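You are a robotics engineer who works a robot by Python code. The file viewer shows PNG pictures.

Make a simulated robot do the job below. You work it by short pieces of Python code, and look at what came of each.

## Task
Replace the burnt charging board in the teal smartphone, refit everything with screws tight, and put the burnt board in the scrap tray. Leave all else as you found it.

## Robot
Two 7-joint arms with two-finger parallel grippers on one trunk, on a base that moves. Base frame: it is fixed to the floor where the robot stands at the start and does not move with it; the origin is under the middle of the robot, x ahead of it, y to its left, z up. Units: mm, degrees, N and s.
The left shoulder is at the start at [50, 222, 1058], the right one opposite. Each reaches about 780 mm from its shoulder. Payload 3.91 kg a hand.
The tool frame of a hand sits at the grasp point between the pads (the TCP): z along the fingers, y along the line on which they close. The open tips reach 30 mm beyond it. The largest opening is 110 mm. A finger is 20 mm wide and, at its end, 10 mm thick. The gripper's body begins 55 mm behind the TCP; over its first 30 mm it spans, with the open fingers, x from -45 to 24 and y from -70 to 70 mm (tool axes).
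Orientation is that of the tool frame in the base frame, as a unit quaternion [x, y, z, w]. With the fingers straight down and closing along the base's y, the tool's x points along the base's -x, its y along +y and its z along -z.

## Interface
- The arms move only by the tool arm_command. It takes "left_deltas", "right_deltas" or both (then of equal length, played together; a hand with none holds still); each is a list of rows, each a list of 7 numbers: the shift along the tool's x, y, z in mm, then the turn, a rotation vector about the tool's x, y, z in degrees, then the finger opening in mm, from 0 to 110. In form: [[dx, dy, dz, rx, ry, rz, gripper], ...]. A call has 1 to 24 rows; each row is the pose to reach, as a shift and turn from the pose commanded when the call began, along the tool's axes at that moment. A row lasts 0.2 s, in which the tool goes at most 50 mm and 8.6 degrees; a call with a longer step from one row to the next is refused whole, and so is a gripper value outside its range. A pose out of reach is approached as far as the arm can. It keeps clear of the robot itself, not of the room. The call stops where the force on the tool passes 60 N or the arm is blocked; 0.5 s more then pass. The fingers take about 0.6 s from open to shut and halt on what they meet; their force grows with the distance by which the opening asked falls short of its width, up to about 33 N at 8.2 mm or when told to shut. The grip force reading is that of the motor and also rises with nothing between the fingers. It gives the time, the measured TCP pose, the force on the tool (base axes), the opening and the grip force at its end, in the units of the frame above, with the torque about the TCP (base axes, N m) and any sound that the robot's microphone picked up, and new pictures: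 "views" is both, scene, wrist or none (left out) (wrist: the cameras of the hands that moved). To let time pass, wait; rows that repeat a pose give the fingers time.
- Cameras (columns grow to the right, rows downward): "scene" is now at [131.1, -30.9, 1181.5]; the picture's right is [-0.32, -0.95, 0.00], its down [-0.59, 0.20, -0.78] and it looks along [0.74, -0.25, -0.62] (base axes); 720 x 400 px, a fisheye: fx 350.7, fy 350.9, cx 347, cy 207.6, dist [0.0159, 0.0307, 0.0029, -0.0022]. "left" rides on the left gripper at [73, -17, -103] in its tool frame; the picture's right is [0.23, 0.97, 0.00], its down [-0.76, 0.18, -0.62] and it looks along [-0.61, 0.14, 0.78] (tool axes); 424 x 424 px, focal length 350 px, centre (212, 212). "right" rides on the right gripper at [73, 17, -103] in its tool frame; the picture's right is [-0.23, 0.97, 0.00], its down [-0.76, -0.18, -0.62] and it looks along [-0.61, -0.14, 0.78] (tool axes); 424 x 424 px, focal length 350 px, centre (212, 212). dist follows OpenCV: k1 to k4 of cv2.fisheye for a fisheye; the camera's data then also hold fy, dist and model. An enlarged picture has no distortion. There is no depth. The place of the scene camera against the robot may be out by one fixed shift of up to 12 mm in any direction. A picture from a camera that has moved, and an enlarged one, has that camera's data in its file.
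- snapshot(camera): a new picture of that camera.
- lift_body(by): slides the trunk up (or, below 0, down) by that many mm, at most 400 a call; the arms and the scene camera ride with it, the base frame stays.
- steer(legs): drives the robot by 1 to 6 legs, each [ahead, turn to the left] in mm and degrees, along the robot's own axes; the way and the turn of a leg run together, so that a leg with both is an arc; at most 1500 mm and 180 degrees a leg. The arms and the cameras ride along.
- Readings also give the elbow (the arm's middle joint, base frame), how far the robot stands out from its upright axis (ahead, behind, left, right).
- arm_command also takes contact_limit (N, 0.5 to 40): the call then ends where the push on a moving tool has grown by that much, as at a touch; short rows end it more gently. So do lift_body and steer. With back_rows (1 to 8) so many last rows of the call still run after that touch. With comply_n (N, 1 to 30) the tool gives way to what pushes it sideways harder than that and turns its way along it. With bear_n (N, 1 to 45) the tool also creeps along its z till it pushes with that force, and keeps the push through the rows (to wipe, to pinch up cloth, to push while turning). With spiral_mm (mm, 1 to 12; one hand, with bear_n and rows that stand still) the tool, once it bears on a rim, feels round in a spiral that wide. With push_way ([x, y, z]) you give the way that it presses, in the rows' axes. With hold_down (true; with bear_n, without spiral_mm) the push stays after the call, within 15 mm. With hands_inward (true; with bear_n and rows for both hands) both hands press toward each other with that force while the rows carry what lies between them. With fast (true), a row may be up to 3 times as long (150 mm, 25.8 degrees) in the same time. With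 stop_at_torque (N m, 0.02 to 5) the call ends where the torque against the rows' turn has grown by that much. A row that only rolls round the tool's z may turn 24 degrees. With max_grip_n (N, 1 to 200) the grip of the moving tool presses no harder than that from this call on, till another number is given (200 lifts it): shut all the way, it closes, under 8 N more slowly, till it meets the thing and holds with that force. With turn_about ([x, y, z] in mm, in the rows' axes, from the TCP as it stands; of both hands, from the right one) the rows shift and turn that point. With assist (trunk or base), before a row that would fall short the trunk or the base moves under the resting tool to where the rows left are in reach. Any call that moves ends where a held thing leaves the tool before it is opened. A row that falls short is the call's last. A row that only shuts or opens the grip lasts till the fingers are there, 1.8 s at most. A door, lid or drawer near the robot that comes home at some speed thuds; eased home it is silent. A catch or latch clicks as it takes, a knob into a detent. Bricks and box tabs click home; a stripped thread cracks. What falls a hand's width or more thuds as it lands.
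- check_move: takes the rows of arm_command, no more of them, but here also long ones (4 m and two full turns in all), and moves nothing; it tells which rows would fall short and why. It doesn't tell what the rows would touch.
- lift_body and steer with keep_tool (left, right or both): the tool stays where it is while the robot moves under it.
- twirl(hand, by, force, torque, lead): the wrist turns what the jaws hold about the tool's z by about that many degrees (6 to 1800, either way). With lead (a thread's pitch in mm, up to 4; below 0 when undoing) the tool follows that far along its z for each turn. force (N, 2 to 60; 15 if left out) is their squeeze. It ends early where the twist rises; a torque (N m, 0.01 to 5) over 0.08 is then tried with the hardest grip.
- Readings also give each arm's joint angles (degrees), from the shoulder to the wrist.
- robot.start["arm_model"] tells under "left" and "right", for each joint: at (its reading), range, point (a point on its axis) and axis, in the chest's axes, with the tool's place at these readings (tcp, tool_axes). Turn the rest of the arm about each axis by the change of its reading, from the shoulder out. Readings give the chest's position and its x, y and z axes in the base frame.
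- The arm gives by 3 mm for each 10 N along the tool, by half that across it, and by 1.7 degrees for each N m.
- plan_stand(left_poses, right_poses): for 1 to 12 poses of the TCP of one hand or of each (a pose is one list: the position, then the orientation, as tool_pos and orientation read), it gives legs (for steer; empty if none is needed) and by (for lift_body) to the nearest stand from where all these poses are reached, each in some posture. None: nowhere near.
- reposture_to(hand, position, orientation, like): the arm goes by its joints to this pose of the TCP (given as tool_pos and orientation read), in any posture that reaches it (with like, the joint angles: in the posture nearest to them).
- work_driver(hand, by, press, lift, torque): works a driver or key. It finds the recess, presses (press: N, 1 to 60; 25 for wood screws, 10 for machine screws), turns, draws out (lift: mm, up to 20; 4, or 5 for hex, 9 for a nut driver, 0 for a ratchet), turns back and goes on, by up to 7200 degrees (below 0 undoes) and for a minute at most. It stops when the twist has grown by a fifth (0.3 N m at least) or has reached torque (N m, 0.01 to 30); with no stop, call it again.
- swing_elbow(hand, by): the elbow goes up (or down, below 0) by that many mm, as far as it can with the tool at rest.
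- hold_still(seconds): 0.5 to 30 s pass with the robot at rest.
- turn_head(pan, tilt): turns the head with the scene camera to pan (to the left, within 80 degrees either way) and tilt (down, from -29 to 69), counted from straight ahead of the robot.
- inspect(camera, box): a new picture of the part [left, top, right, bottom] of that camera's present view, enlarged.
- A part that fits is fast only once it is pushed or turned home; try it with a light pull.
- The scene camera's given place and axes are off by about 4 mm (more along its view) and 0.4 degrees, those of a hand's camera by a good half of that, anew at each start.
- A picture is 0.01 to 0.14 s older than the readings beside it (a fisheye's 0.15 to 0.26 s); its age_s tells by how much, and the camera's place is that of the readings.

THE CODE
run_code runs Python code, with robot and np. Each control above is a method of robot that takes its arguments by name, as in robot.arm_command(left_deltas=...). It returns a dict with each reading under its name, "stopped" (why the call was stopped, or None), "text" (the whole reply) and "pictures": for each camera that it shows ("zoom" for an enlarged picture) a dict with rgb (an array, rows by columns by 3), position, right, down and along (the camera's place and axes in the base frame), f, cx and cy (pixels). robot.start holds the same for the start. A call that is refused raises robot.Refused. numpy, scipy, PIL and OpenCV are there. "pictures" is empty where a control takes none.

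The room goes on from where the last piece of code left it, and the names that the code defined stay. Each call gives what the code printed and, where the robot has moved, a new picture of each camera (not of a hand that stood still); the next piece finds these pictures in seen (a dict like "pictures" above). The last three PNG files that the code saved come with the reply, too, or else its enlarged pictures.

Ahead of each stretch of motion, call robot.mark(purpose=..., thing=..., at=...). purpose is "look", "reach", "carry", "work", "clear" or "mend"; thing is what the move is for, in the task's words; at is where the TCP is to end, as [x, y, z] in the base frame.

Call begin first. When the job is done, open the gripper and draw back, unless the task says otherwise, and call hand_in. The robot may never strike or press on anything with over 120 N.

Request:
begin()

```text
The code runs in /workdir/runs/start0.
clock: 0.0
left_tool_pos: [340.7, 3.6, 1008.2]
left_orientation: [0.0, 1.0, 0.0, 0.001]
left_ft_force: [-0.4, 0.1, -0.2]
left_torque: [-0.02, -0.01, -0.01]
left_finger_gap: 109.8
left_gripper_force: 0.0
left_joint angles: [99.2, 14.7, -72.6, 104.6, -75.9, 106.5, -86.7]
left_elbow: [340.3, 279.3, 1111.1]
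right_tool_pos: [333.9, -325.1, 999.5]
right_orientation: [0.001, 1.0, 0.0, 0.001]
right_ft_force: [1.4, -0.9, 0.2]
right_torque: [0.0, -0.03, 0.0]
right_finger_gap: 110.3
right_gripper_force: 0.0
right_joint angles: [-10.1, 116.6, 24.0, 119.7, -61.2, 87.4, -143.0]
right_elbow: [93.2, -486.6, 1194.0]
trunk travel left (down, up): [-300.0, 182.0]
robot x, y, heading: [-1.6, -2.8, -0.1]
stands out: [402.0, 293.0, 337.0, 559.0]
chest position: [-0.5, 0.7, 1056.9]
chest axes: [[1.0, 0.0, 0.0], [0.0, 1.0, 0.0], [0.0, 0.0, 1.0]]
head pan, tilt: [-18.8, 38.7]
at 0 s; pictures: scene, right, left
```

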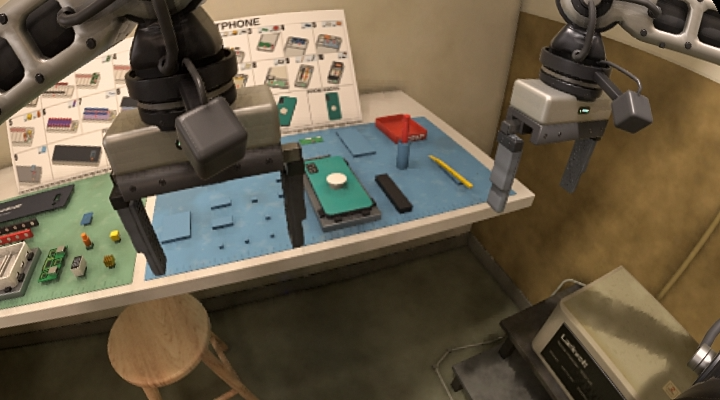

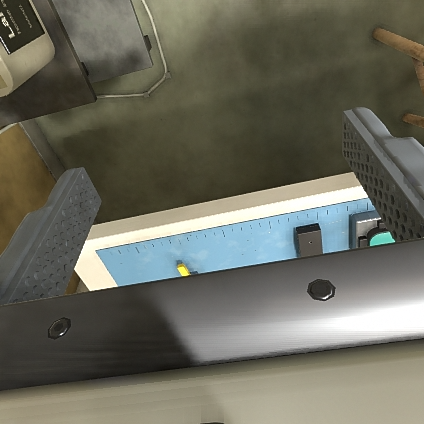

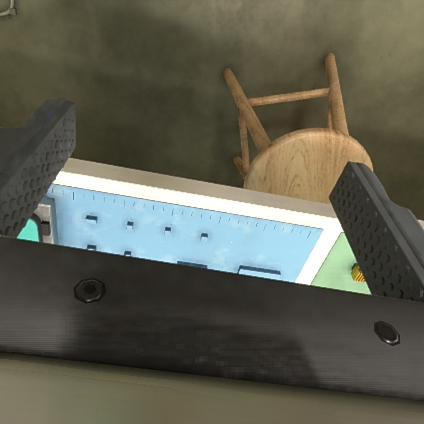

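```python
import json
print(robot.start.keys())
print(robot.start['arm_model'])
print([m for m in dir(robot) if not m.startswith('_')])
r=robot.inspect(camera='scene',box=[230,0,380,130])
r=robot.inspect(camera='scene',box=[290,100,490,240])
r=robot.inspect(camera='scene',box=[0,30,150,200])
print(r['text'])
print({k:v for k,v in r['pictures']['zoom'].items() if k!='rgb'})
```

```text
dict_keys(['stopped', 'text', 'clock', 'left_tool_pos', 'left_orientation', 'left_ft_force', 'left_torque', 'left_finger_gap', 'left_gripper_force', 'left_joint angles', 'left_elbow', 'right_tool_pos', 'right_orientation', 'right_ft_force', 'right_torque', 'right_finger_gap', 'right_gripper_force', 'right_joint angles', 'right_elbow', 'trunk travel left (down, up)', 'robot x, y, heading', 'stands out', 'chest position', 'chest axes', 'head pan, tilt', 'pictures', 'arm_model'])
{'left': {'at': [99.22, 14.66, -72.63, 104.56, -75.89, 106.48, -86.67], 'range': [[-66.0, 170.0], [-23.0, 147.0], [-147.0, 147.0], [2.0, 144.0], [-164.0, 164.0], [-115.0, 115.0], [-172.0, 172.0]], 'point': [[50.0, 157.8, 0.0], [50.0, 222.2, 0.0], [135.3, 244.8, 13.8], [338.0, 279.1, 52.8], [352.3, 191.1, 83.6], [341.4, 3.6, 139.2], [341.4, 3.6, 84.2]], 'axis': [[0.0, -1.0, 0.0], [-0.1603, 0.0, 0.9871], [-0.955, -0.253, -0.155], [0.2275, -0.2888, -0.9299], [0.0556, 0.9573, -0.2837], [0.9983, -0.058, 0.0001], [-0.0001, 0.0, 1.0]], 'slides': [False, False, False, False, False, False, False], 'tcp': [341.5, 3.6, -50.8], 'tool_axes': [[-1.0, -0.0001, -0.0001], [-0.0001, 1.0, 0.0], [0.0001, 0.0, -1.0]]}, 'right': {'at': [-10.07, 116.57, 24.0, 119.75, -61.23, 87.36, -142.97], 'range': [[-66.0, 170.0], [-23.0, 147.0], [-147.0, 147.0], [2.0, 144.0], [-164.0, 164.0], [-115.0, 115.0], [-172.0, 172.0]], 'point': [[50.0, -157.8,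 0.0], [50.0, -222.2, 0.0], [57.0, -302.1, 39.3], [92.5, -484.8, 135.0], [176.9, -443.0, 140.4], [333.1, -325.2, 131.3], [333.1, -325.2, 76.3]], 'axis': [[0.0, -1.0, 0.0], [-0.9846, 0.0, 0.1748], [0.0782, -0.8944, 0.4404], [-0.2576, 0.4086, 0.8756], [0.7974, 0.6017, -0.0462], [-0.6023, 0.7982, 0.0], [-0.0001, -0.0001, -1.0]], 'slides': [False, False, False, False, False, False, False], 'tcp': [333.1, -325.2, -58.7], 'tool_axes': [[-1.0, -0.0002, 0.0001], [-0.0002, 1.0, -0.0001], [-0.0001, -0.0001, -1.0]]}}
['Refused', 'start']
2.19 times; it has an f, cx and cy of its own
{'position': array([ 131.1,  -30.9, 1181.5]), 'right': array([-0.3215, -0.9469,  0.    ]), 'down': array([-0.5916,  0.2009, -0.7808]), 'along': array([ 0.7393, -0.2511, -0.6248]), 'f': 767.8, 'cx': 1198.4, 'cy': 675.6, 'age_s': 0.186}
at 0 s; pictures: 002_zoom.png, 003_zoom.png, 004_zoom.png
```

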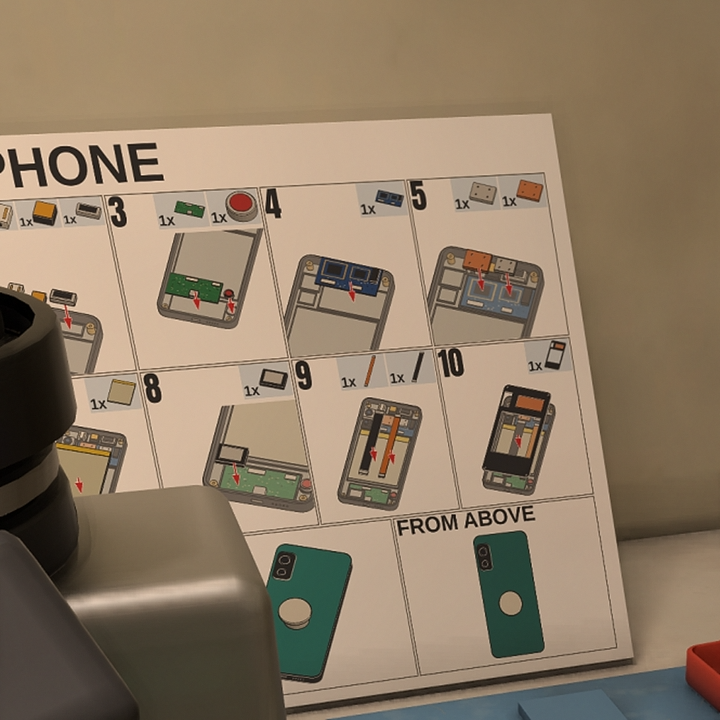

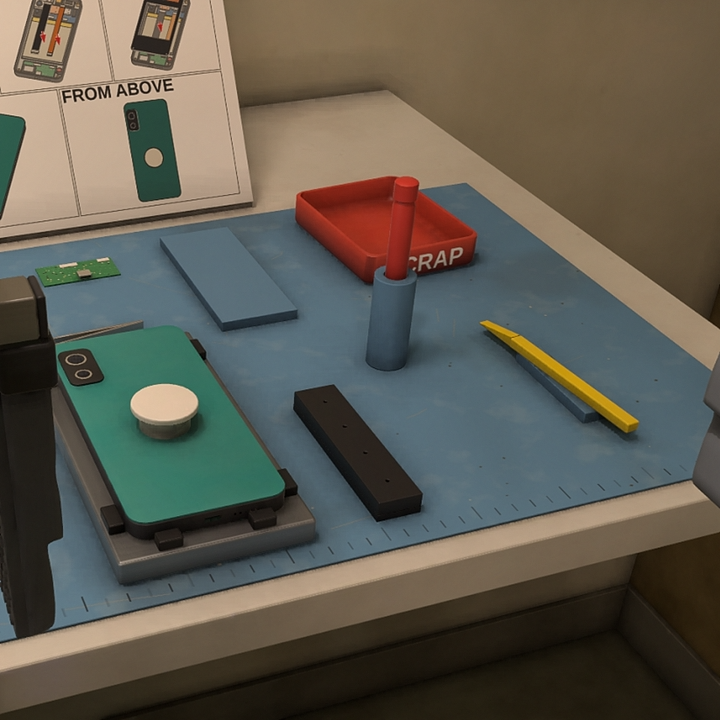

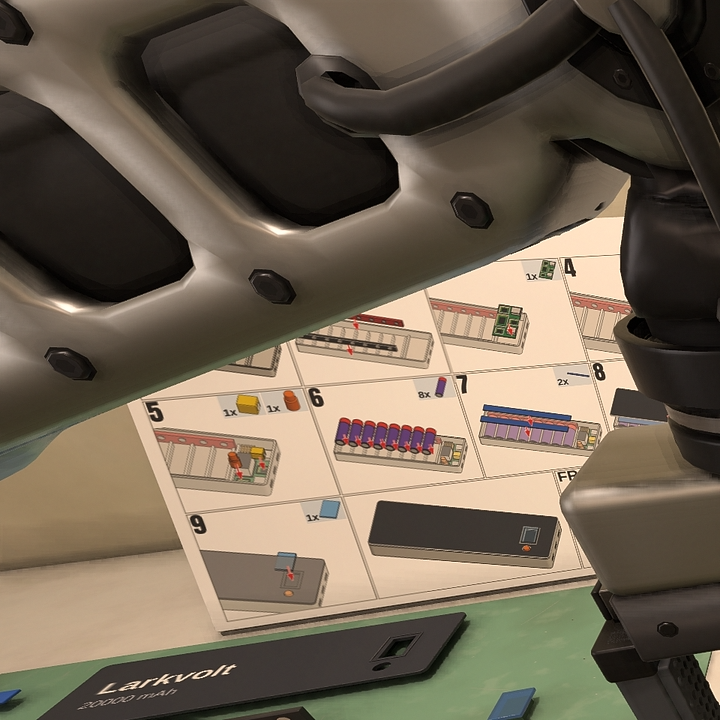

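```python
import cv2
from PIL import Image
from scipy.spatial.transform import Rotation as Rot
np.set_printoptions(precision=2,suppress=True,linewidth=150)
def ray(p,u,v):
    if p.get('model') or 'dist' in p and p['dist'] is not None and len(p['dist']):
        K=np.array([[p['f'],0,p['cx']],[0,p.get('fy',p['f']),p['cy']],[0,0,1.]])
        x,y=cv2.fisheye.undistortPoints(np.array([[[u,v]]],float),K,np.array(p['dist'],float))[0,0]
    else:
        x=(u-p['cx'])/p['f'];y=(v-p['cy'])/p['f']
    d=np.array(p['along'])+x*np.array(p['right'])+y*np.array(p['down'])
    return np.array(p['position'],float),d/np.linalg.norm(d)
def onz(p,u,v,z):
    o,d=ray(p,u,v); return o+d*(z-o[2])/d[2]
def tri(*obs):
    A=np.zeros((3,3));b=np.zeros(3);rs=[]
    for p,u,v in obs:
        o,d=ray(p,u,v);M=np.eye(3)-np.outer(d,d);A+=M;b+=M@o;rs.append((o,M))
    X=np.linalg.solve(A,b)
    return X,[round(float(np.linalg.norm(M@(X-o))),2) for o,M in rs]
def proj(p,X):
    d=np.array(X,float)-p['position']; x=d@p['right'];y=d@p['down'];z=d@p['along']
    if 'dist' in p and p['dist'] is not None and len(p['dist']):
        K=np.array([[p['f'],0,p['cx']],[0,p.get('fy',p['f']),p['cy']],[0,0,1.]])
        return cv2.fisheye.projectPoints(np.array([[[x,y,z]]]),np.zeros(3),np.zeros(3),K,np.array(p['dist'],float))[0][0,0]
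    return np.array([p['cx']+p['f']*x/z,p['cy']+p['f']*y/z])
def zoom(cam,box,name=None):
    p=robot.inspect(camera=cam,box=box)['pictures']['zoom']
    if name: Image.fromarray(p['rgb']).save(name+'.png')
    return p
S0=robot.start['pictures']
for k,p in S0.items(): print(k,{a:b for a,b in p.items() if a!='rgb'})
zs=zoom('scene',[290,140,410,250],'a')
zr=zoom('right',[270,170,410,300],'b')
zl=zoom('scene',[140,160,300,280],'c')
```

```text
scene {'position': array([ 131.1,  -30.9, 1181.5]), 'right': array([-0.32, -0.95,  0.  ]), 'down': array([-0.59,  0.2 , -0.78]), 'along': array([ 0.74, -0.25, -0.62]), 'f': 350.7, 'cx': 347.0, 'cy': 207.6, 'fy': 350.9, 'dist': array([ 0.02,  0.03,  0.  , -0.  ]), 'model': 'fisheye', 'age_s': 0.186}
right {'position': array([ 259.8, -309. , 1101.8]), 'right': array([0.23, 0.97, 0.  ]), 'down': array([ 0.76, -0.18,  0.62]), 'along': array([ 0.61, -0.14, -0.78]), 'f': 349.5, 'cx': 212.0, 'cy': 212.0, 'age_s': 0.021}
left {'position': array([ 268.9,  -12.9, 1109.8]), 'right': array([-0.23,  0.97, -0.  ]), 'down': array([0.76, 0.18, 0.62]), 'along': array([ 0.61,  0.14, -0.78]), 'f': 349.5, 'cx': 212.0, 'cy': 212.0, 'age_s': 0.025}
at 0 s; pictures: a.png, b.png, c.png
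```

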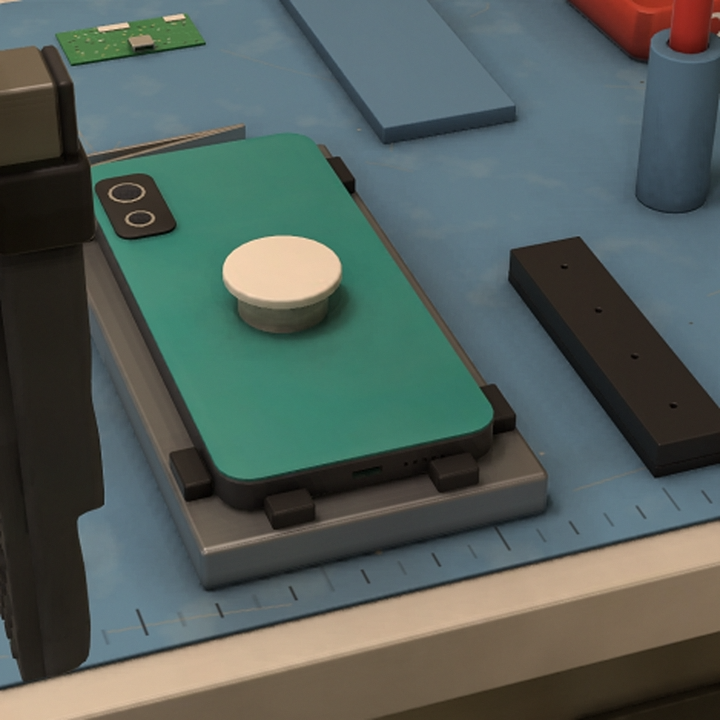

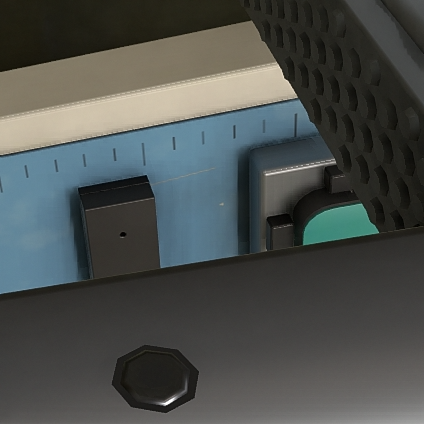

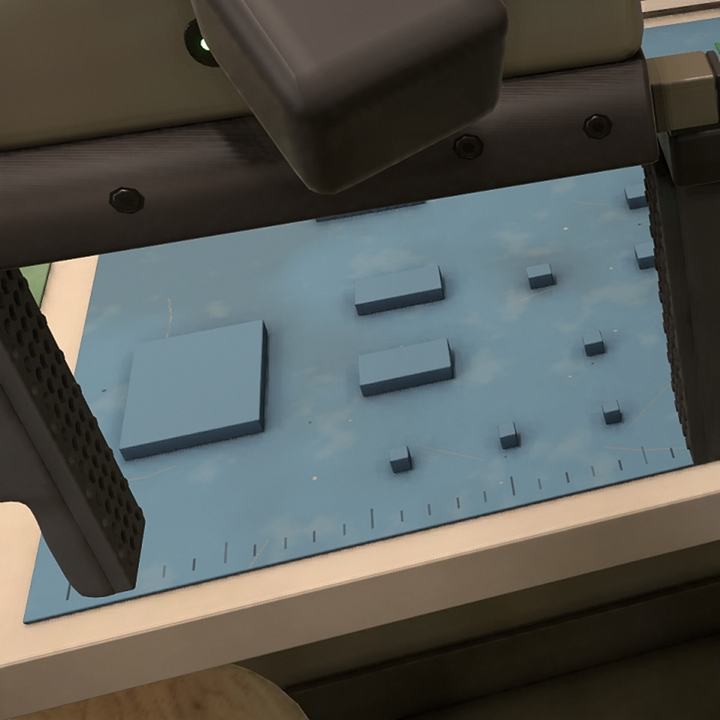

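```python
print(tri((zs,673,405),(zr,123,235)))
print(tri((zs,657,476),(zr,148,177)))
print(tri((zs,547,510),(zr,250,148)))
zl2=zoom('left',[40,170,240,280],'a')
```

```text
(array([ 533.74, -265.14,  829.25]), [1.41, 1.41])
(array([ 517.63, -253.5 ,  819.23]), [1.44, 1.44])
(array([ 513.03, -218.88,  819.41]), [0.8, 0.8])
at 0 s; pictures: a.png
```

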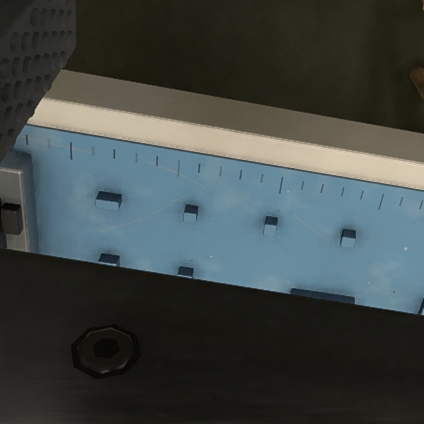

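```python
ST={}
def upd(r):
    for k,v in r.items():
        if k not in('pictures','text'): ST[k]=v
    return r
upd(robot.start)
def pose(h): return np.array(ST[h+'_tool_pos'],float),Rot.from_quat(ST[h+'_orientation'])
robot.mark(purpose='look',thing='assembly poster and mat',at=[330,250,1008])
rows=[[10*s,246*s,0,0,0,0,110] for s in (0.08,0.24,0.43,0.62,0.8,0.93,1)]
r=upd(robot.arm_command(left_deltas=rows))
print(r['text'])
z1=zoom('scene',[130,0,290,150],'a')
z2=zoom('scene',[140,110,340,280],'b')
```

```text
clock: 1.9
left_tool_pos: [330.5, 249.3, 1008.2]
left_orientation: [0.001, 1.0, -0.001, 0.001]
left_ft_force: [-0.1, -0.2, -0.4]
left_torque: [0.0, -0.01, -0.02]
left_finger_gap: 109.8
left_gripper_force: 0.2
left_joint angles: [104.7, 63.9, -76.0, 122.6, -69.0, 108.8, -117.1]
left_elbow: [190.6, 479.9, 1099.6]
right_tool_pos: [333.9, -325.2, 999.5]
right_orientation: [0.001, 1.0, 0.0, 0.001]
right_ft_force: [0.7, 0.0, -0.6]
right_torque: [0.0, 0.03, -0.02]
right_finger_gap: 110.3
right_gripper_force: 0.0
right_joint angles: [-9.9, 116.7, 24.1, 119.6, -61.0, 87.6, -143.1]
right_elbow: [91.7, -484.2, 1190.3]
left joints allow a turn about the tool's z of: [50.0, -290.0]
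trunk travel left (down, up): [-300.0, 182.0]
robot x, y, heading: [-1.6, -2.8, -0.1]
stands out: [381.0, 293.0, 546.0, 558.0]
chest position: [0.3, 0.1, 1056.7]
chest axes: [[1.0, 0.0, -0.0001], [0.0, 1.0, 0.0001], [0.0001, -0.0001, 1.0]]
head pan, tilt: [-18.8, 38.7]
at 2 s; pictures: scene, left, a.png, b.png
```

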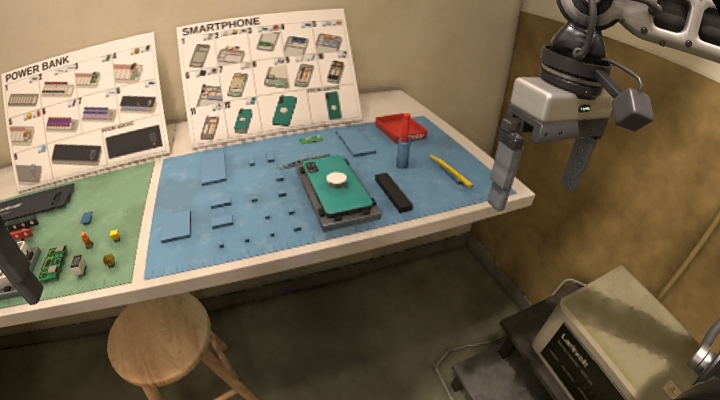

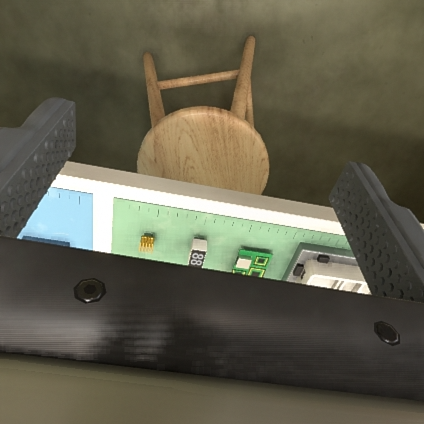

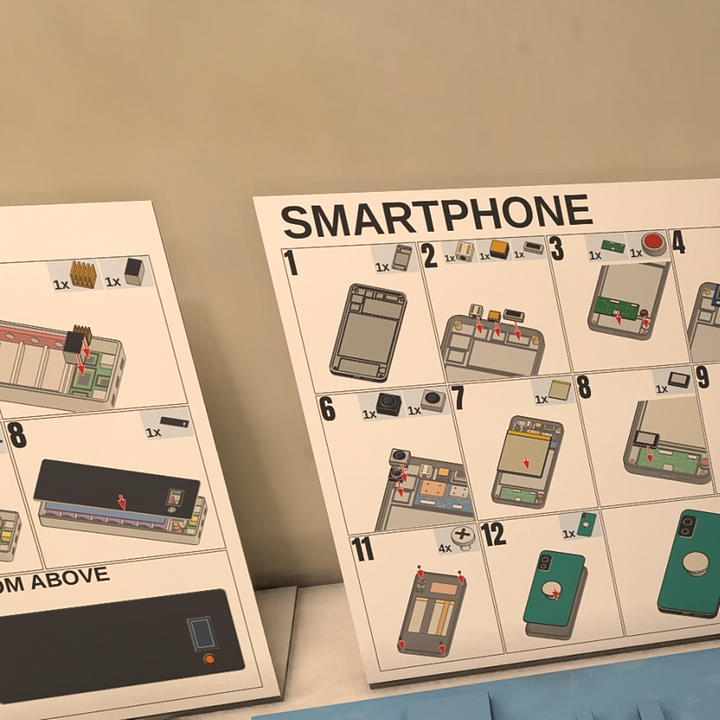

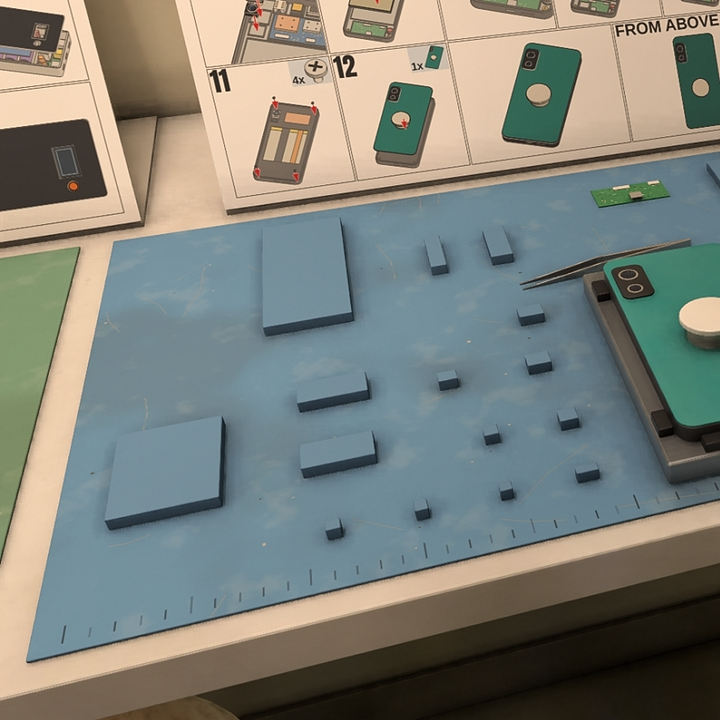

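```python
z1=zoom('scene',[245,15,305,75],'a')
z2=zoom('scene',[255,50,325,100],'b')
z3=zoom('scene',[190,95,265,150],'c')
```

```text
at 2 s; pictures: a.png, b.png, c.png
```

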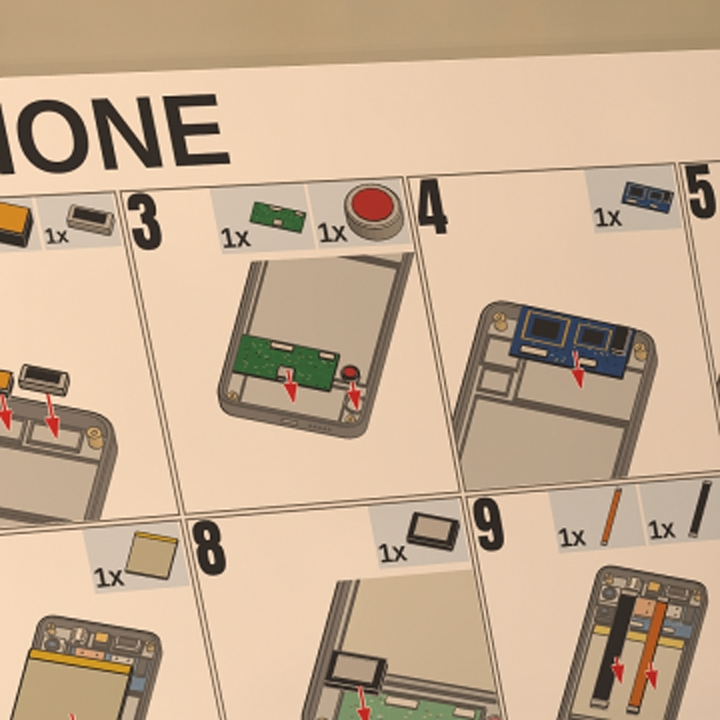

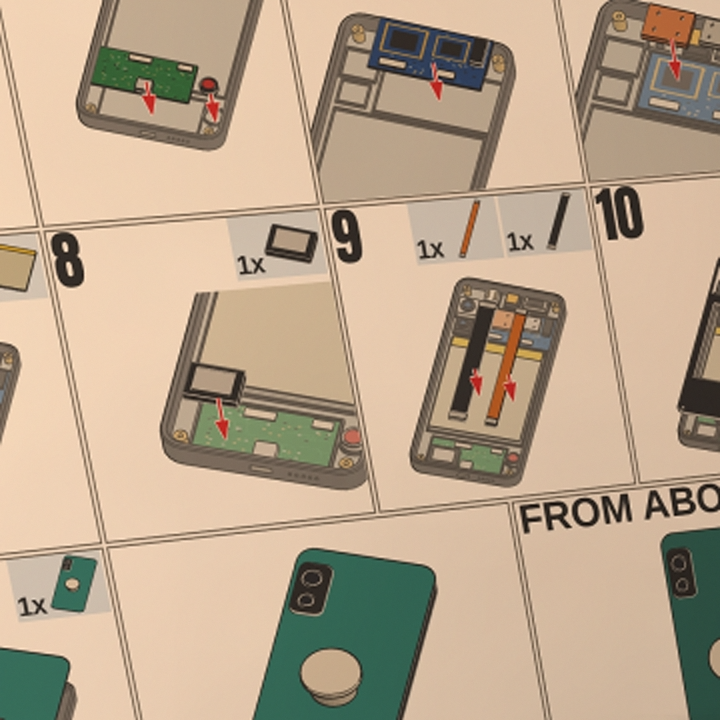

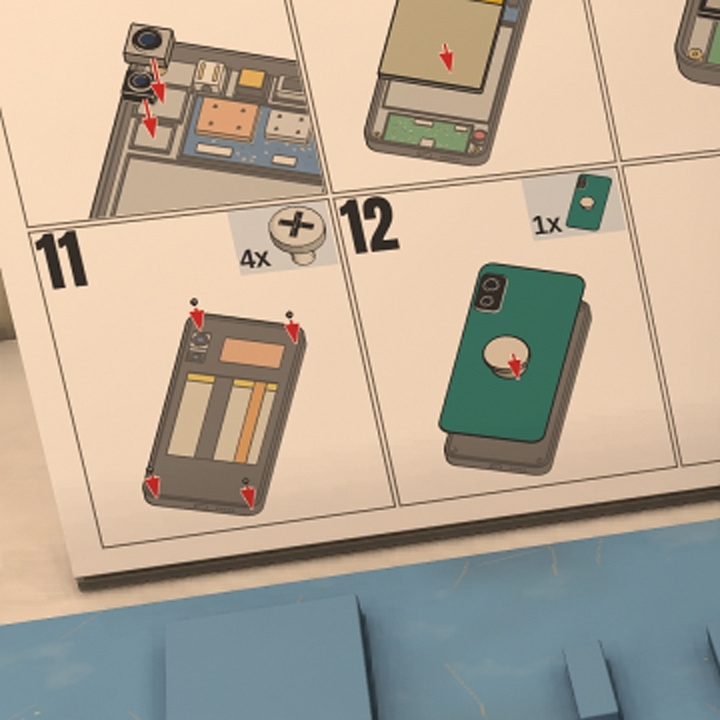

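```python
z1=zoom('scene',[295,45,355,100],'a')
z2=zoom('scene',[275,120,335,180],'b')
z3=zoom('scene',[370,105,480,200],'c')
```

```text
at 2 s; pictures: a.png, b.png, c.png
```

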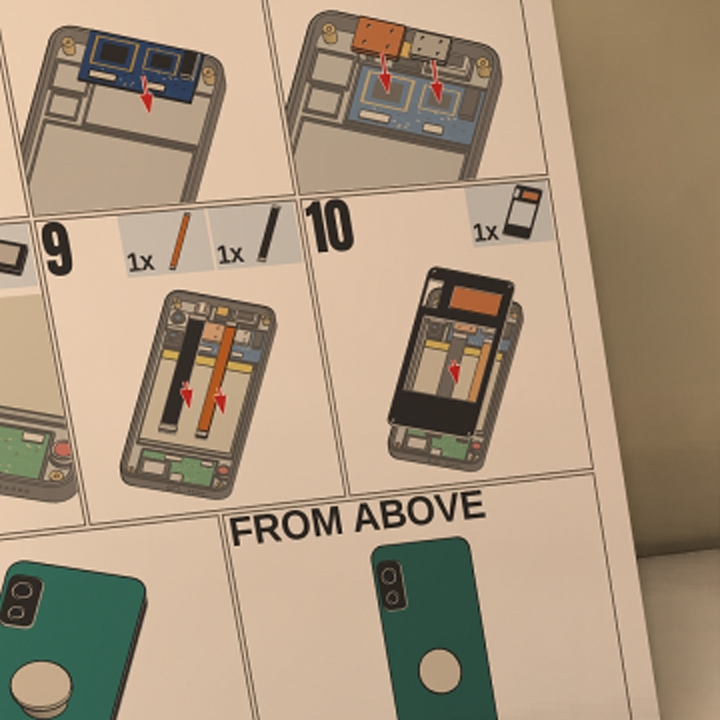

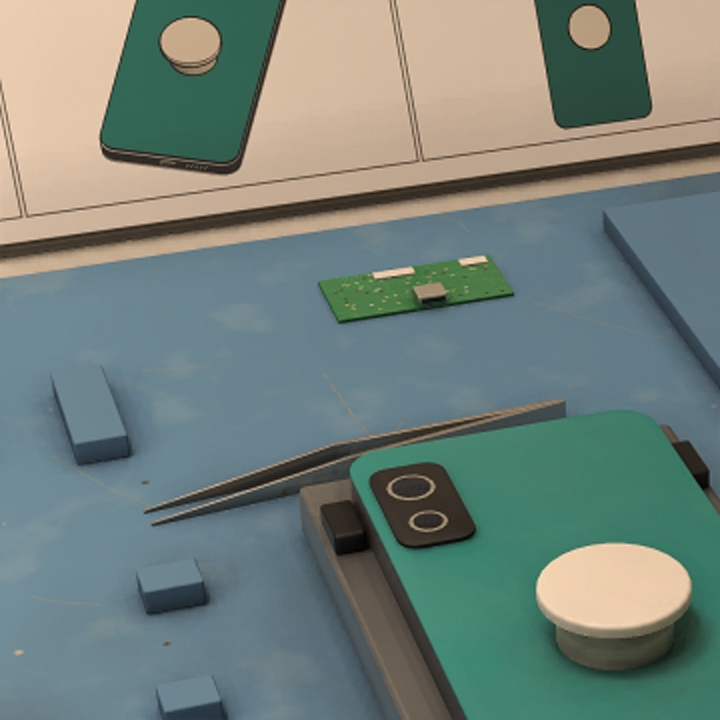

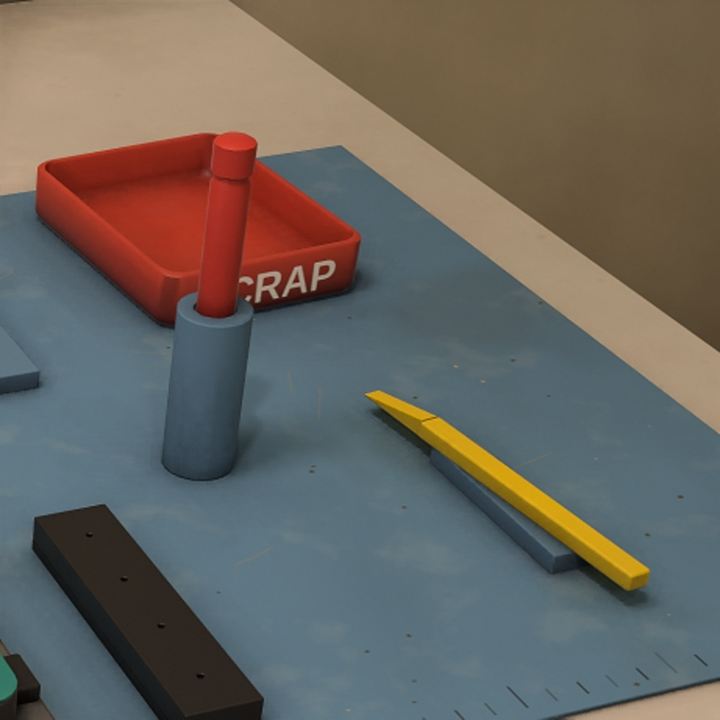

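```python
Z=820
print('board',[onz(z2,u,v,Z+1) for u,v in [(319,281),(494,256),(514,294),(340,321)]])
print('tweezers',[onz(z2,u,v,Z) for u,v in [(146,512),(152,524),(565,415)]])
print('cover',[onz(z2,u,v,Z+23) for u,v in [(350,455),(650,407)]])
print('driver stand base',onz(z3,199,458,Z),'top',[ (h,onz(z3,214,309,Z+h)) for h in (50,55,60,65)],[ (h,onz(z3,235,142,Z+h)) for h in (100,110,120)])
print('scrap',[onz(z3,u,v,Z) for u,v in [(38,215),(168,325),(355,292)]])
print('holes',[onz(z3,u,v,Z+10) for u,v in [(89,535),(124,579),(161,626),(200,676)]])
print('spudger',[onz(z3,u,v,Z+10) for u,v in [(372,393),(640,575)]])
print('holder',[onz(zs,u,v,Z) for u,v in [(207,590),(547,510)]],[onz(zs,u,v,Z+12) for u,v in [(203,553),(547,478)]])
print('knob',[(h,onz(zs,282,267,Z+h)) for h in (30,35,40)])
zb=zoom('scene',[140,110,340,280],'b')
for n,pts in dict(batt=[(107,530),(222,505),(226,430)],big=[(265,336),(353,320),(342,228)],r1=[(303,478),(377,462)],r2=[(299,412),(369,399)],r3=[(432,275),(449,272)],r4=[(494,266),(514,262)],s=[(533,325),(541,374),(450,390),(570,430),(493,444),(590,482),(508,500),(423,519),(335,539)],mat=[(27,660),(114,241)]).items():
    print(n,[onz(zb,u,v,Z) for u,v in pts])
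zc=zoom('scene',[320,115,400,175],'c')
```

```text
board [array([ 817.9 , -152.64,  821.  ]), array([ 816.71, -203.76,  821.  ]), array([ 792.6 , -202.91,  821.  ]), array([ 792.91, -152.98,  821.  ])]
tweezers [array([713.63, -85.38, 820.  ]), array([707.64, -85.84, 820.  ]), array([ 725.52, -197.79,  820.  ])]
cover [array([ 686.04, -132.74,  843.  ]), array([ 684.47, -208.13,  843.  ])]
driver stand base [ 646.67 -321.11  820.  ] top [(50, array([ 652.76, -323.68,  870.  ])), (55, array([ 644.34, -318.95,  875.  ])), (60, array([ 635.92, -314.23,  880.  ])), (65, array([ 627.49, -309.5 ,  885.  ]))] [(100, array([ 662.04, -329.42,  920.  ])), (110, array([ 641.59, -317.93,  930.  ])), (120, array([ 621.14, -306.43,  940.  ]))]
scrap [array([ 828.96, -340.39,  820.  ]), array([ 731.39, -350.05,  820.  ]), array([ 732.25, -425.66,  820.  ])]
holes [array([ 603.6, -262.9,  830. ]), array([ 579.35, -263.33,  830.  ]), array([ 554.95, -263.67,  830.  ]), array([ 530.56, -263.92,  830.  ])]
spudger [array([ 650.64, -384.79,  830.  ]), array([ 532.97, -406.1 ,  830.  ])]
holder [array([ 510.31, -123.24,  820.  ]), array([ 511.26, -218.39,  820.  ])] [array([ 511.28, -122.97,  832.  ]), array([ 510.61, -217.3 ,  832.  ])]
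knob [(30, array([ 602.68, -173.07,  850.  ])), (35, array([ 595.57, -170.92,  855.  ])), (40, array([ 588.46, -168.78,  860.  ]))]
batt [array([564.53, 131.68, 820.  ]), array([565.15,  81.87, 820.  ]), array([623.57,  81.62, 820.  ])]
big [array([705.94,  62.78, 820.  ]), array([706.59,  14.02, 820.  ]), array([821.22,  14.63, 820.  ])]
r1 [array([572.63,  45.06, 820.  ]), array([573.13,  10.02, 820.  ])]
r2 [array([626.93,  45.8 , 820.  ]), array([626.48,  10.3 , 820.  ])]
r3 [array([742.25, -35.31, 820.  ]), array([742.42, -45.74, 820.  ])]
r4 [array([740.56, -73.4 , 820.  ]), array([741.33, -86.11, 820.  ])]
s [array([667.55, -84.83, 820.  ]), array([619.  , -80.45, 820.  ]), array([620.54, -31.47, 820.  ]), array([566.73, -85.68, 820.  ]), array([568.37, -46.55, 820.  ]), array([524.8, -86.8, 820. ]), array([524.97, -47.05, 820.  ]), array([524.9 ,  -7.35, 820.  ]), array([524.62,  32.18, 820.  ])]
mat [array([493.61, 154.56, 820.  ]), array([851.28, 155.99, 820.  ])]
at 2 s; pictures: b.png, c.png
```

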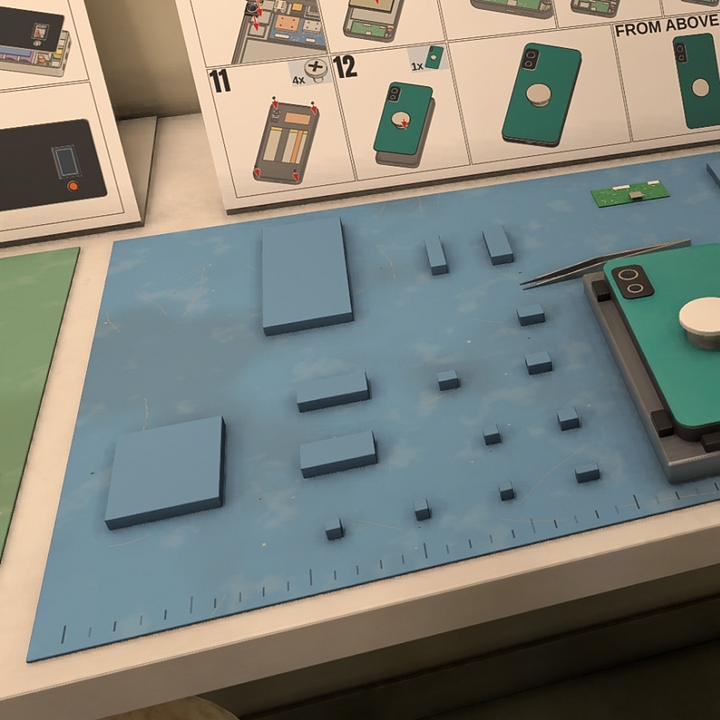

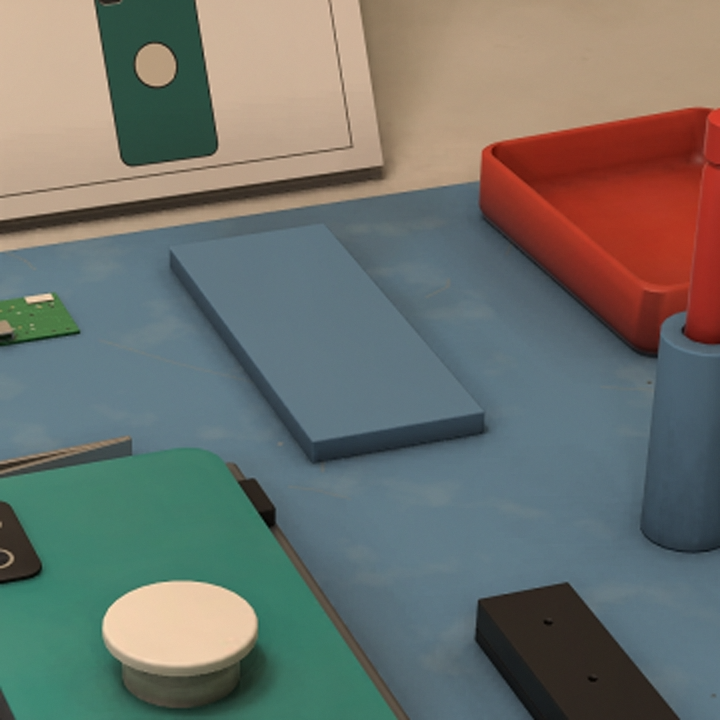

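```python
L0=S0['left'];L1=seen['left'];SC=seen['scene']
print('legs',tri((L0,228,68),(L1,147,53)),tri((L0,330,54),(L1,252,37)))
print('legs floor',onz(L1,147,53,0),onz(L1,252,37,0),onz(L0,228,68,0),onz(L0,330,54,0))
print('seat',[(h,onz(L1,203,165,h),onz(SC,159,338,h),onz(L1,210,106,h),onz(L1,138,160,h),onz(L1,269,165,h)) for h in (450,500,550)])
R0=S0['right']
print('right things',[onz(R0,u,v,0) for u,v in [(168,70),(145,95),(160,20)]],[onz(SC,u,v,0) for u,v in [(432,365),(450,400),(490,342)]])
print([ (h,onz(SC,453,370,h),onz(R0,152,62,h)) for h in (0,100,200,300)])
print([ (h,onz(SC,500,323,h),onz(R0,97,100,h)) for h in (200,300,400)])
print('table edge',tri((SC,533,196),(R0,75,265)))
q=[0,1,0,0]
print(robot.plan_stand(right_poses=[[600,-170,850]+q,[805,-178,845]+q,[780,-385,860]+q,[646,-321,1000]+q,[530,-140,930]+q,[760,-40,850]+q,[530,-264,930]+q])['text'])
print(robot.plan_stand(left_poses=[[600,-170,850]+q,[765,38,850]+q],right_poses=[[600,-170,850]+q,[805,-178,845]+q,[780,-385,860]+q,[646,-321,1000]+q,[530,-140,930]+q,[760,-40,850]+q,[530,-264,930]+q])['text'])
```

```text
legs (array([568.98, 105.92,  12.44]), [3.11, 3.11]) (array([465.13, 399.72, -17.53]), [0.66, 0.66])
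legs floor [575.75 104.6    0.  ] [462.59 397.16   0.  ] [569.13 106.98   0.  ] [461.42 393.23   0.  ]
seat [(450, array([649.9, 301.7, 450. ]), array([651.96, 288.46, 450.  ]), array([516.69, 286.89, 450.  ]), array([669.77, 161.81, 450.  ]), array([616.98, 442.41, 450.  ])), (500, array([620.38, 296.42, 500.  ]), array([616.27, 266.56, 500.  ]), array([497.22, 282.73, 500.  ]), array([638.74, 167.09, 500.  ]), array([589.94, 426.51, 500.  ])), (550, array([590.85, 291.14, 550.  ]), array([580.58, 244.67, 550.  ]), array([477.75, 278.56, 550.  ]), array([607.72, 172.36, 550.  ]), array([562.9, 410.6, 550. ]))]
right things [array([ 545.  , -513.02,    0.  ]), array([ 601.82, -607.57,    0.  ]), array([ 410.49, -493.81,    0.  ])] [array([ 559.67, -503.11,    0.  ]), array([ 410.36, -499.91,   -0.  ]), array([ 553.94, -763.18,    0.  ])]
[(0, array([ 510.1 , -565.96,    0.  ]), array([ 511.91, -552.78,    0.  ])), (100, array([ 477.98, -520.61,  100.  ]), array([ 489.03, -530.66,  100.  ])), (200, array([ 445.86, -475.26,  200.  ]), array([ 466.15, -508.53,  200.  ])), (300, array([ 413.74, -429.91,  300.  ]), array([ 443.27, -486.41,  300.  ]))]
[(200, array([ 530.22, -714.61,  200.  ]), array([ 523.66, -680.74,  200.  ])), (300, array([ 489.49, -644.82,  300.  ]), array([ 494.4 , -639.52,  300.  ])), (400, array([ 448.76, -575.04,  400.  ]), array([ 465.14, -598.3 ,  400.  ]))]
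table edge (array([ 490.67, -520.67,  827.97]), [15.47, 15.47])
legs: [[0.0, -14.0], [309.2, 0.0], [0.0, 14.0]]
by: -100.0
legs: [[0.0, -14.0], [309.2, 0.0], [0.0, 14.0]]
by: -100.0
at 2 s; pictures: scene
```

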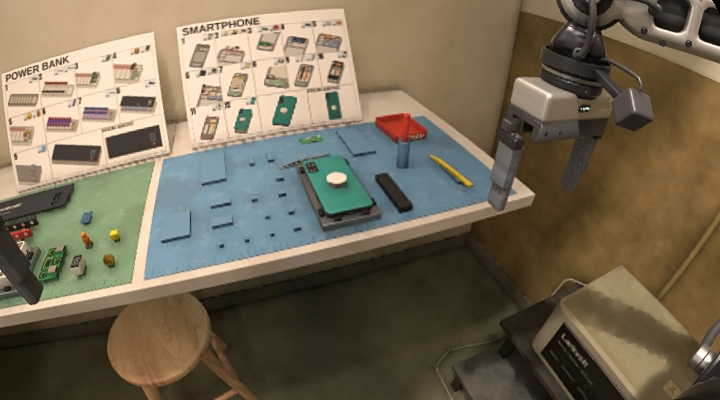

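```python
robot.mark(purpose='look',thing='bench and floor ahead',at=[334,-325,1000])
r=upd(robot.turn_head(pan=-8,tilt=58))
SC=r['pictures']['scene']
print(SC['position'])
```

```text
[ 115.2  -10.5 1150.3]
at 3 s; pictures: scene
```

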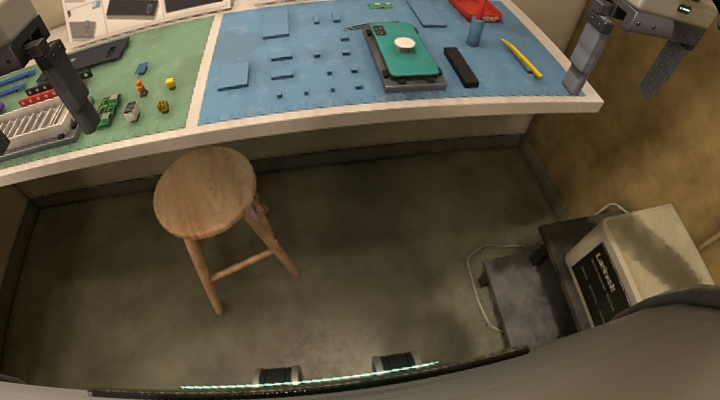

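```python
for n,(u,v) in dict(wheelL=(255,369),wheelL2=(300,366),wheelR=(373,357),wheelR2=(412,352),leg1=(297,277),leg2=(220,314),step1=(482,286),step2=(500,330),cable=(468,260),corner=(523,148),wall=(565,220)).items():
    print(n,onz(SC,u,v,0),onz(SC,u,v,100))
print(onz(SC,602,102,818),onz(SC,300,112,818))
```

```text
wheelL [261.66 268.5    0.  ] [248.93 244.25 100.  ]
wheelL2 [258.9  120.77   0.  ] [246.41 109.36 100.  ]
wheelR [ 257.69 -114.57    0.  ] [ 245.3  -105.53  100.  ]
wheelR2 [ 252.3  -242.49    0.  ] [ 240.38 -222.32  100.  ]
leg1 [568.67 102.77   0.  ] [529.25  92.92 100.  ]
leg2 [459.7  384.38   0.  ] [429.75 350.05 100.  ]
step1 [ 432.19 -544.4     0.  ] [ 404.63 -497.98  100.  ]
step2 [ 261.48 -564.34    0.  ] [ 248.76 -516.2   100.  ]
cable [ 540.53 -520.79    0.  ] [ 503.55 -476.43  100.  ]
corner [1045.09 -994.09    0.  ] [ 964.25 -908.58  100.  ]
wall [  636.22 -1028.3      0.  ] [ 590.93 -939.82  100.  ]
[ 479.29 -524.54  818.  ] [486.16   3.81 818.  ]
at 3 s; pictures: none, as the robot has not moved
```

```python
robot.mark(purpose='reach',thing='teal smartphone',at=[590,-445,1000])
r=upd(robot.steer(legs=[[146,-50],[146,50]]))
print(r['text'])
```

```text
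clock: 8.2
left_tool_pos: [584.9, 123.0, 1007.3]
left_orientation: [0.007, 1.0, 0.0, 0.0]
left_ft_force: [0.3, 0.0, 0.2]
left_torque: [0.01, 0.0, 0.01]
left_finger_gap: 109.8
left_gripper_force: 0.0
left_joint angles: [104.6, 63.9, -76.0, 122.7, -69.1, 108.8, -116.9]
left_elbow: [451.2, 359.9, 1096.4]
right_tool_pos: [578.5, -449.4, 998.4]
right_orientation: [0.007, 1.0, 0.001, 0.0]
right_ft_force: [0.1, -0.4, -0.6]
right_torque: [0.03, 0.01, 0.03]
right_finger_gap: 110.3
right_gripper_force: 0.1
right_joint angles: [-9.9, 116.6, 24.0, 119.7, -61.1, 87.6, -143.0]
right_elbow: [336.6, -604.3, 1192.5]
trunk travel left (down, up): [-298.0, 184.0]
robot x, y, heading: [250.5, -122.7, -0.5]
stands out: [380.0, 293.0, 546.0, 559.0]
chest position: [249.8, -118.6, 1056.5]
chest axes: [[0.9999, -0.0138, 0.0002], [0.0138, 0.9999, 0.0002], [-0.0002, -0.0002, 1.0]]
head pan, tilt: [-8.0, 58.0]
at 8 s; pictures: scene, right, left
```

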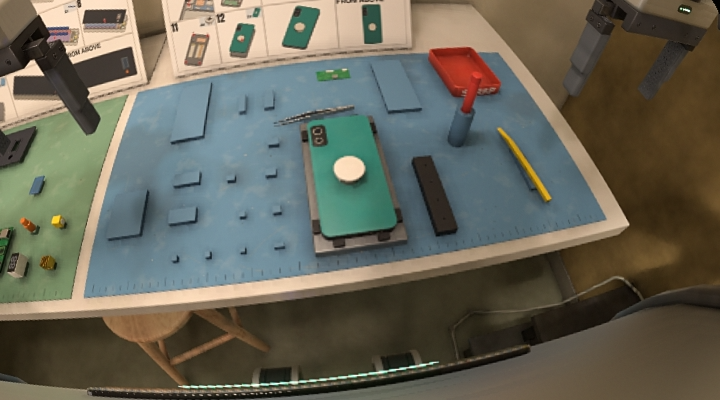

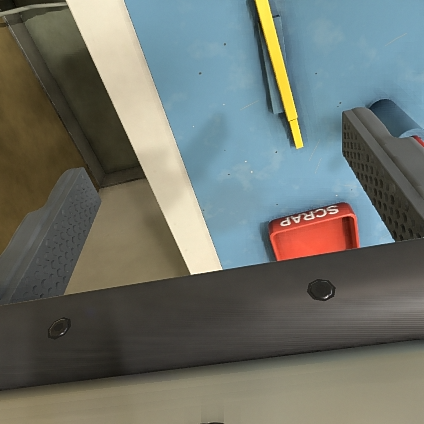

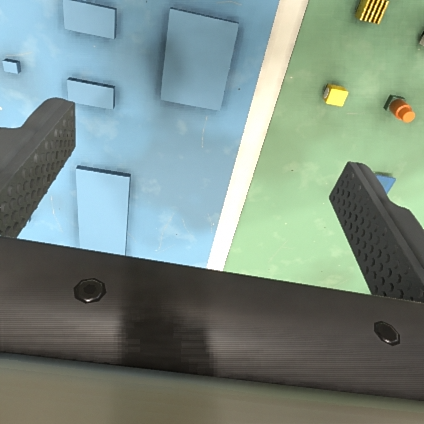

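```python
SC=seen['scene'];L2=seen['left'];R2=seen['right']
p1=zoom('scene',[280,105,430,260],'a')
p2=zoom('scene',[310,190,410,260],'b')
p3=zoom('scene',[420,40,540,160],'c')
print(SC['position'])
```

```text
[ 365.6 -132.  1150.4]
at 8 s; pictures: a.png, b.png, c.png
```

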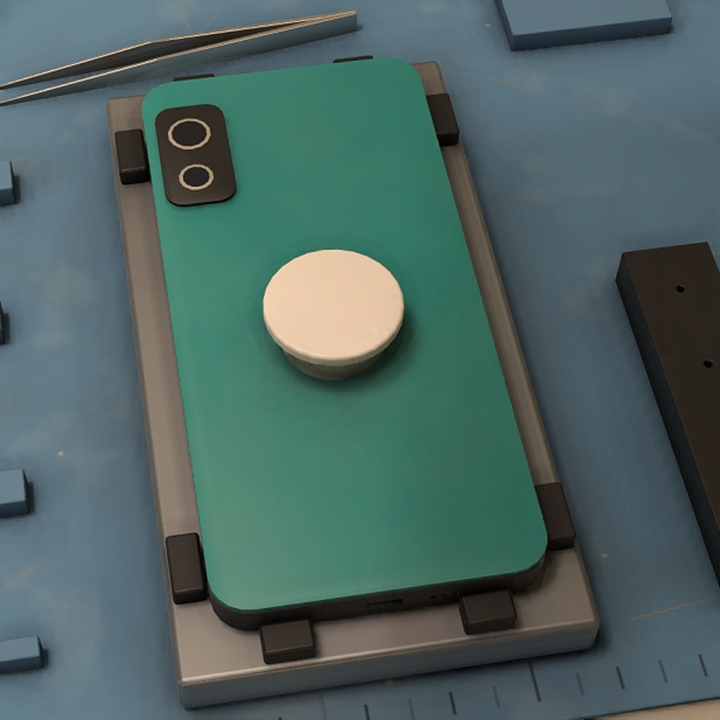

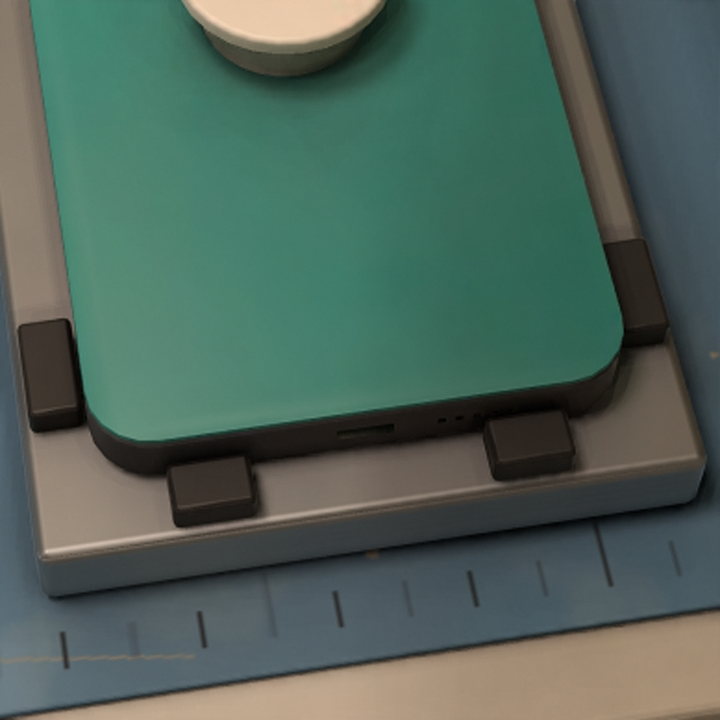

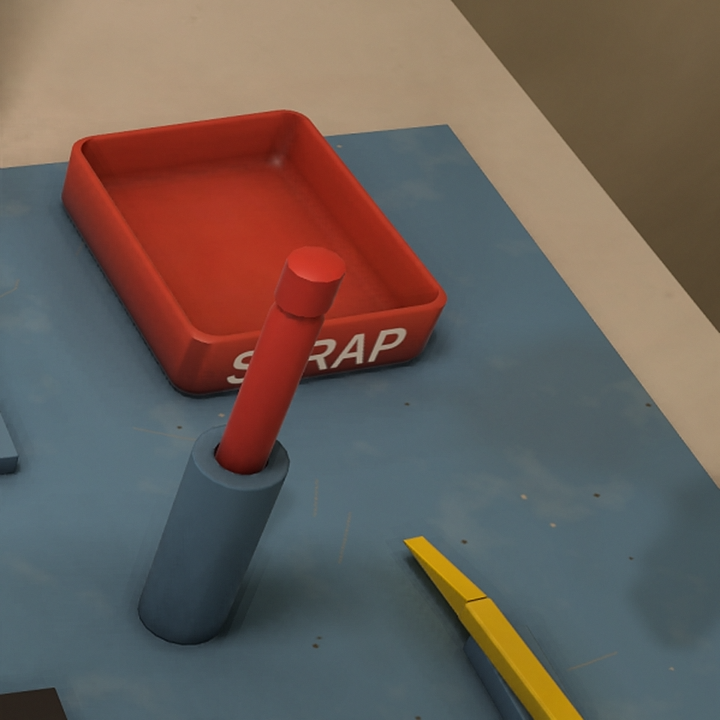

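```python
print('knob',tri((zs,282,267),(p1,333.5,304)))
print('lens1',tri((zs,127,192),(p1,190,134)),'lens2',tri((zs,139.5,218.5),(p1,196,177)))
print('hole',tri((zs,564,267),(p1,681,289)),tri((zs,598,310),(p1,708,364)))
print('plate',tri((zs,203,553),(p1,180,683)),tri((zs,207,590),(p1,186,709)))
print('driver top',tri((z3,235,142),(p3,317,264)),'stand',tri((z3,214,309),(p3,241,457)))
print('spudger',tri((z3,363,394),(p3,403,541)))
print('riser R',tri((zc,316,462),(p1,513,51)),tri((zc,314,442),(p1,510,35)))
# hand camera vs scene
pl=zoom('left',[50,0,260,260],'a')
ps=zoom('scene',[100,70,300,270],'b')
pr=zoom('scene',[305,50,435,130],'c')
```

```text
knob (array([ 597.53, -171.03,  853.86]), [0.48, 0.48])
lens1 (array([ 670.87, -143.47,  841.12]), [0.46, 0.46]) lens2 (array([ 655.37, -143.41,  840.83]), [0.51, 0.51])
hole (array([ 612.44, -267.04,  823.42]), [0.21, 0.21]) (array([ 586.87, -266.89,  824.22]), [0.24, 0.24])
plate (array([ 516.63, -123.62,  827.47]), [0.65, 0.65]) (array([ 515.63, -123.93,  815.3 ]), [0.61, 0.61])
driver top (array([ 663.06, -329.93,  919.49]), [0.06, 0.06]) stand (array([ 661.16, -328.46,  865.02]), [0.06, 0.06])
spudger (array([ 670.07, -394.95,  817.25]), [0.4, 0.4])
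riser R (array([ 720.33, -246.95,  810.94]), [0.67, 0.67]) (array([ 720.11, -245.72,  817.51]), [1.14, 1.14])
at 8 s; pictures: a.png, b.png, c.png
```

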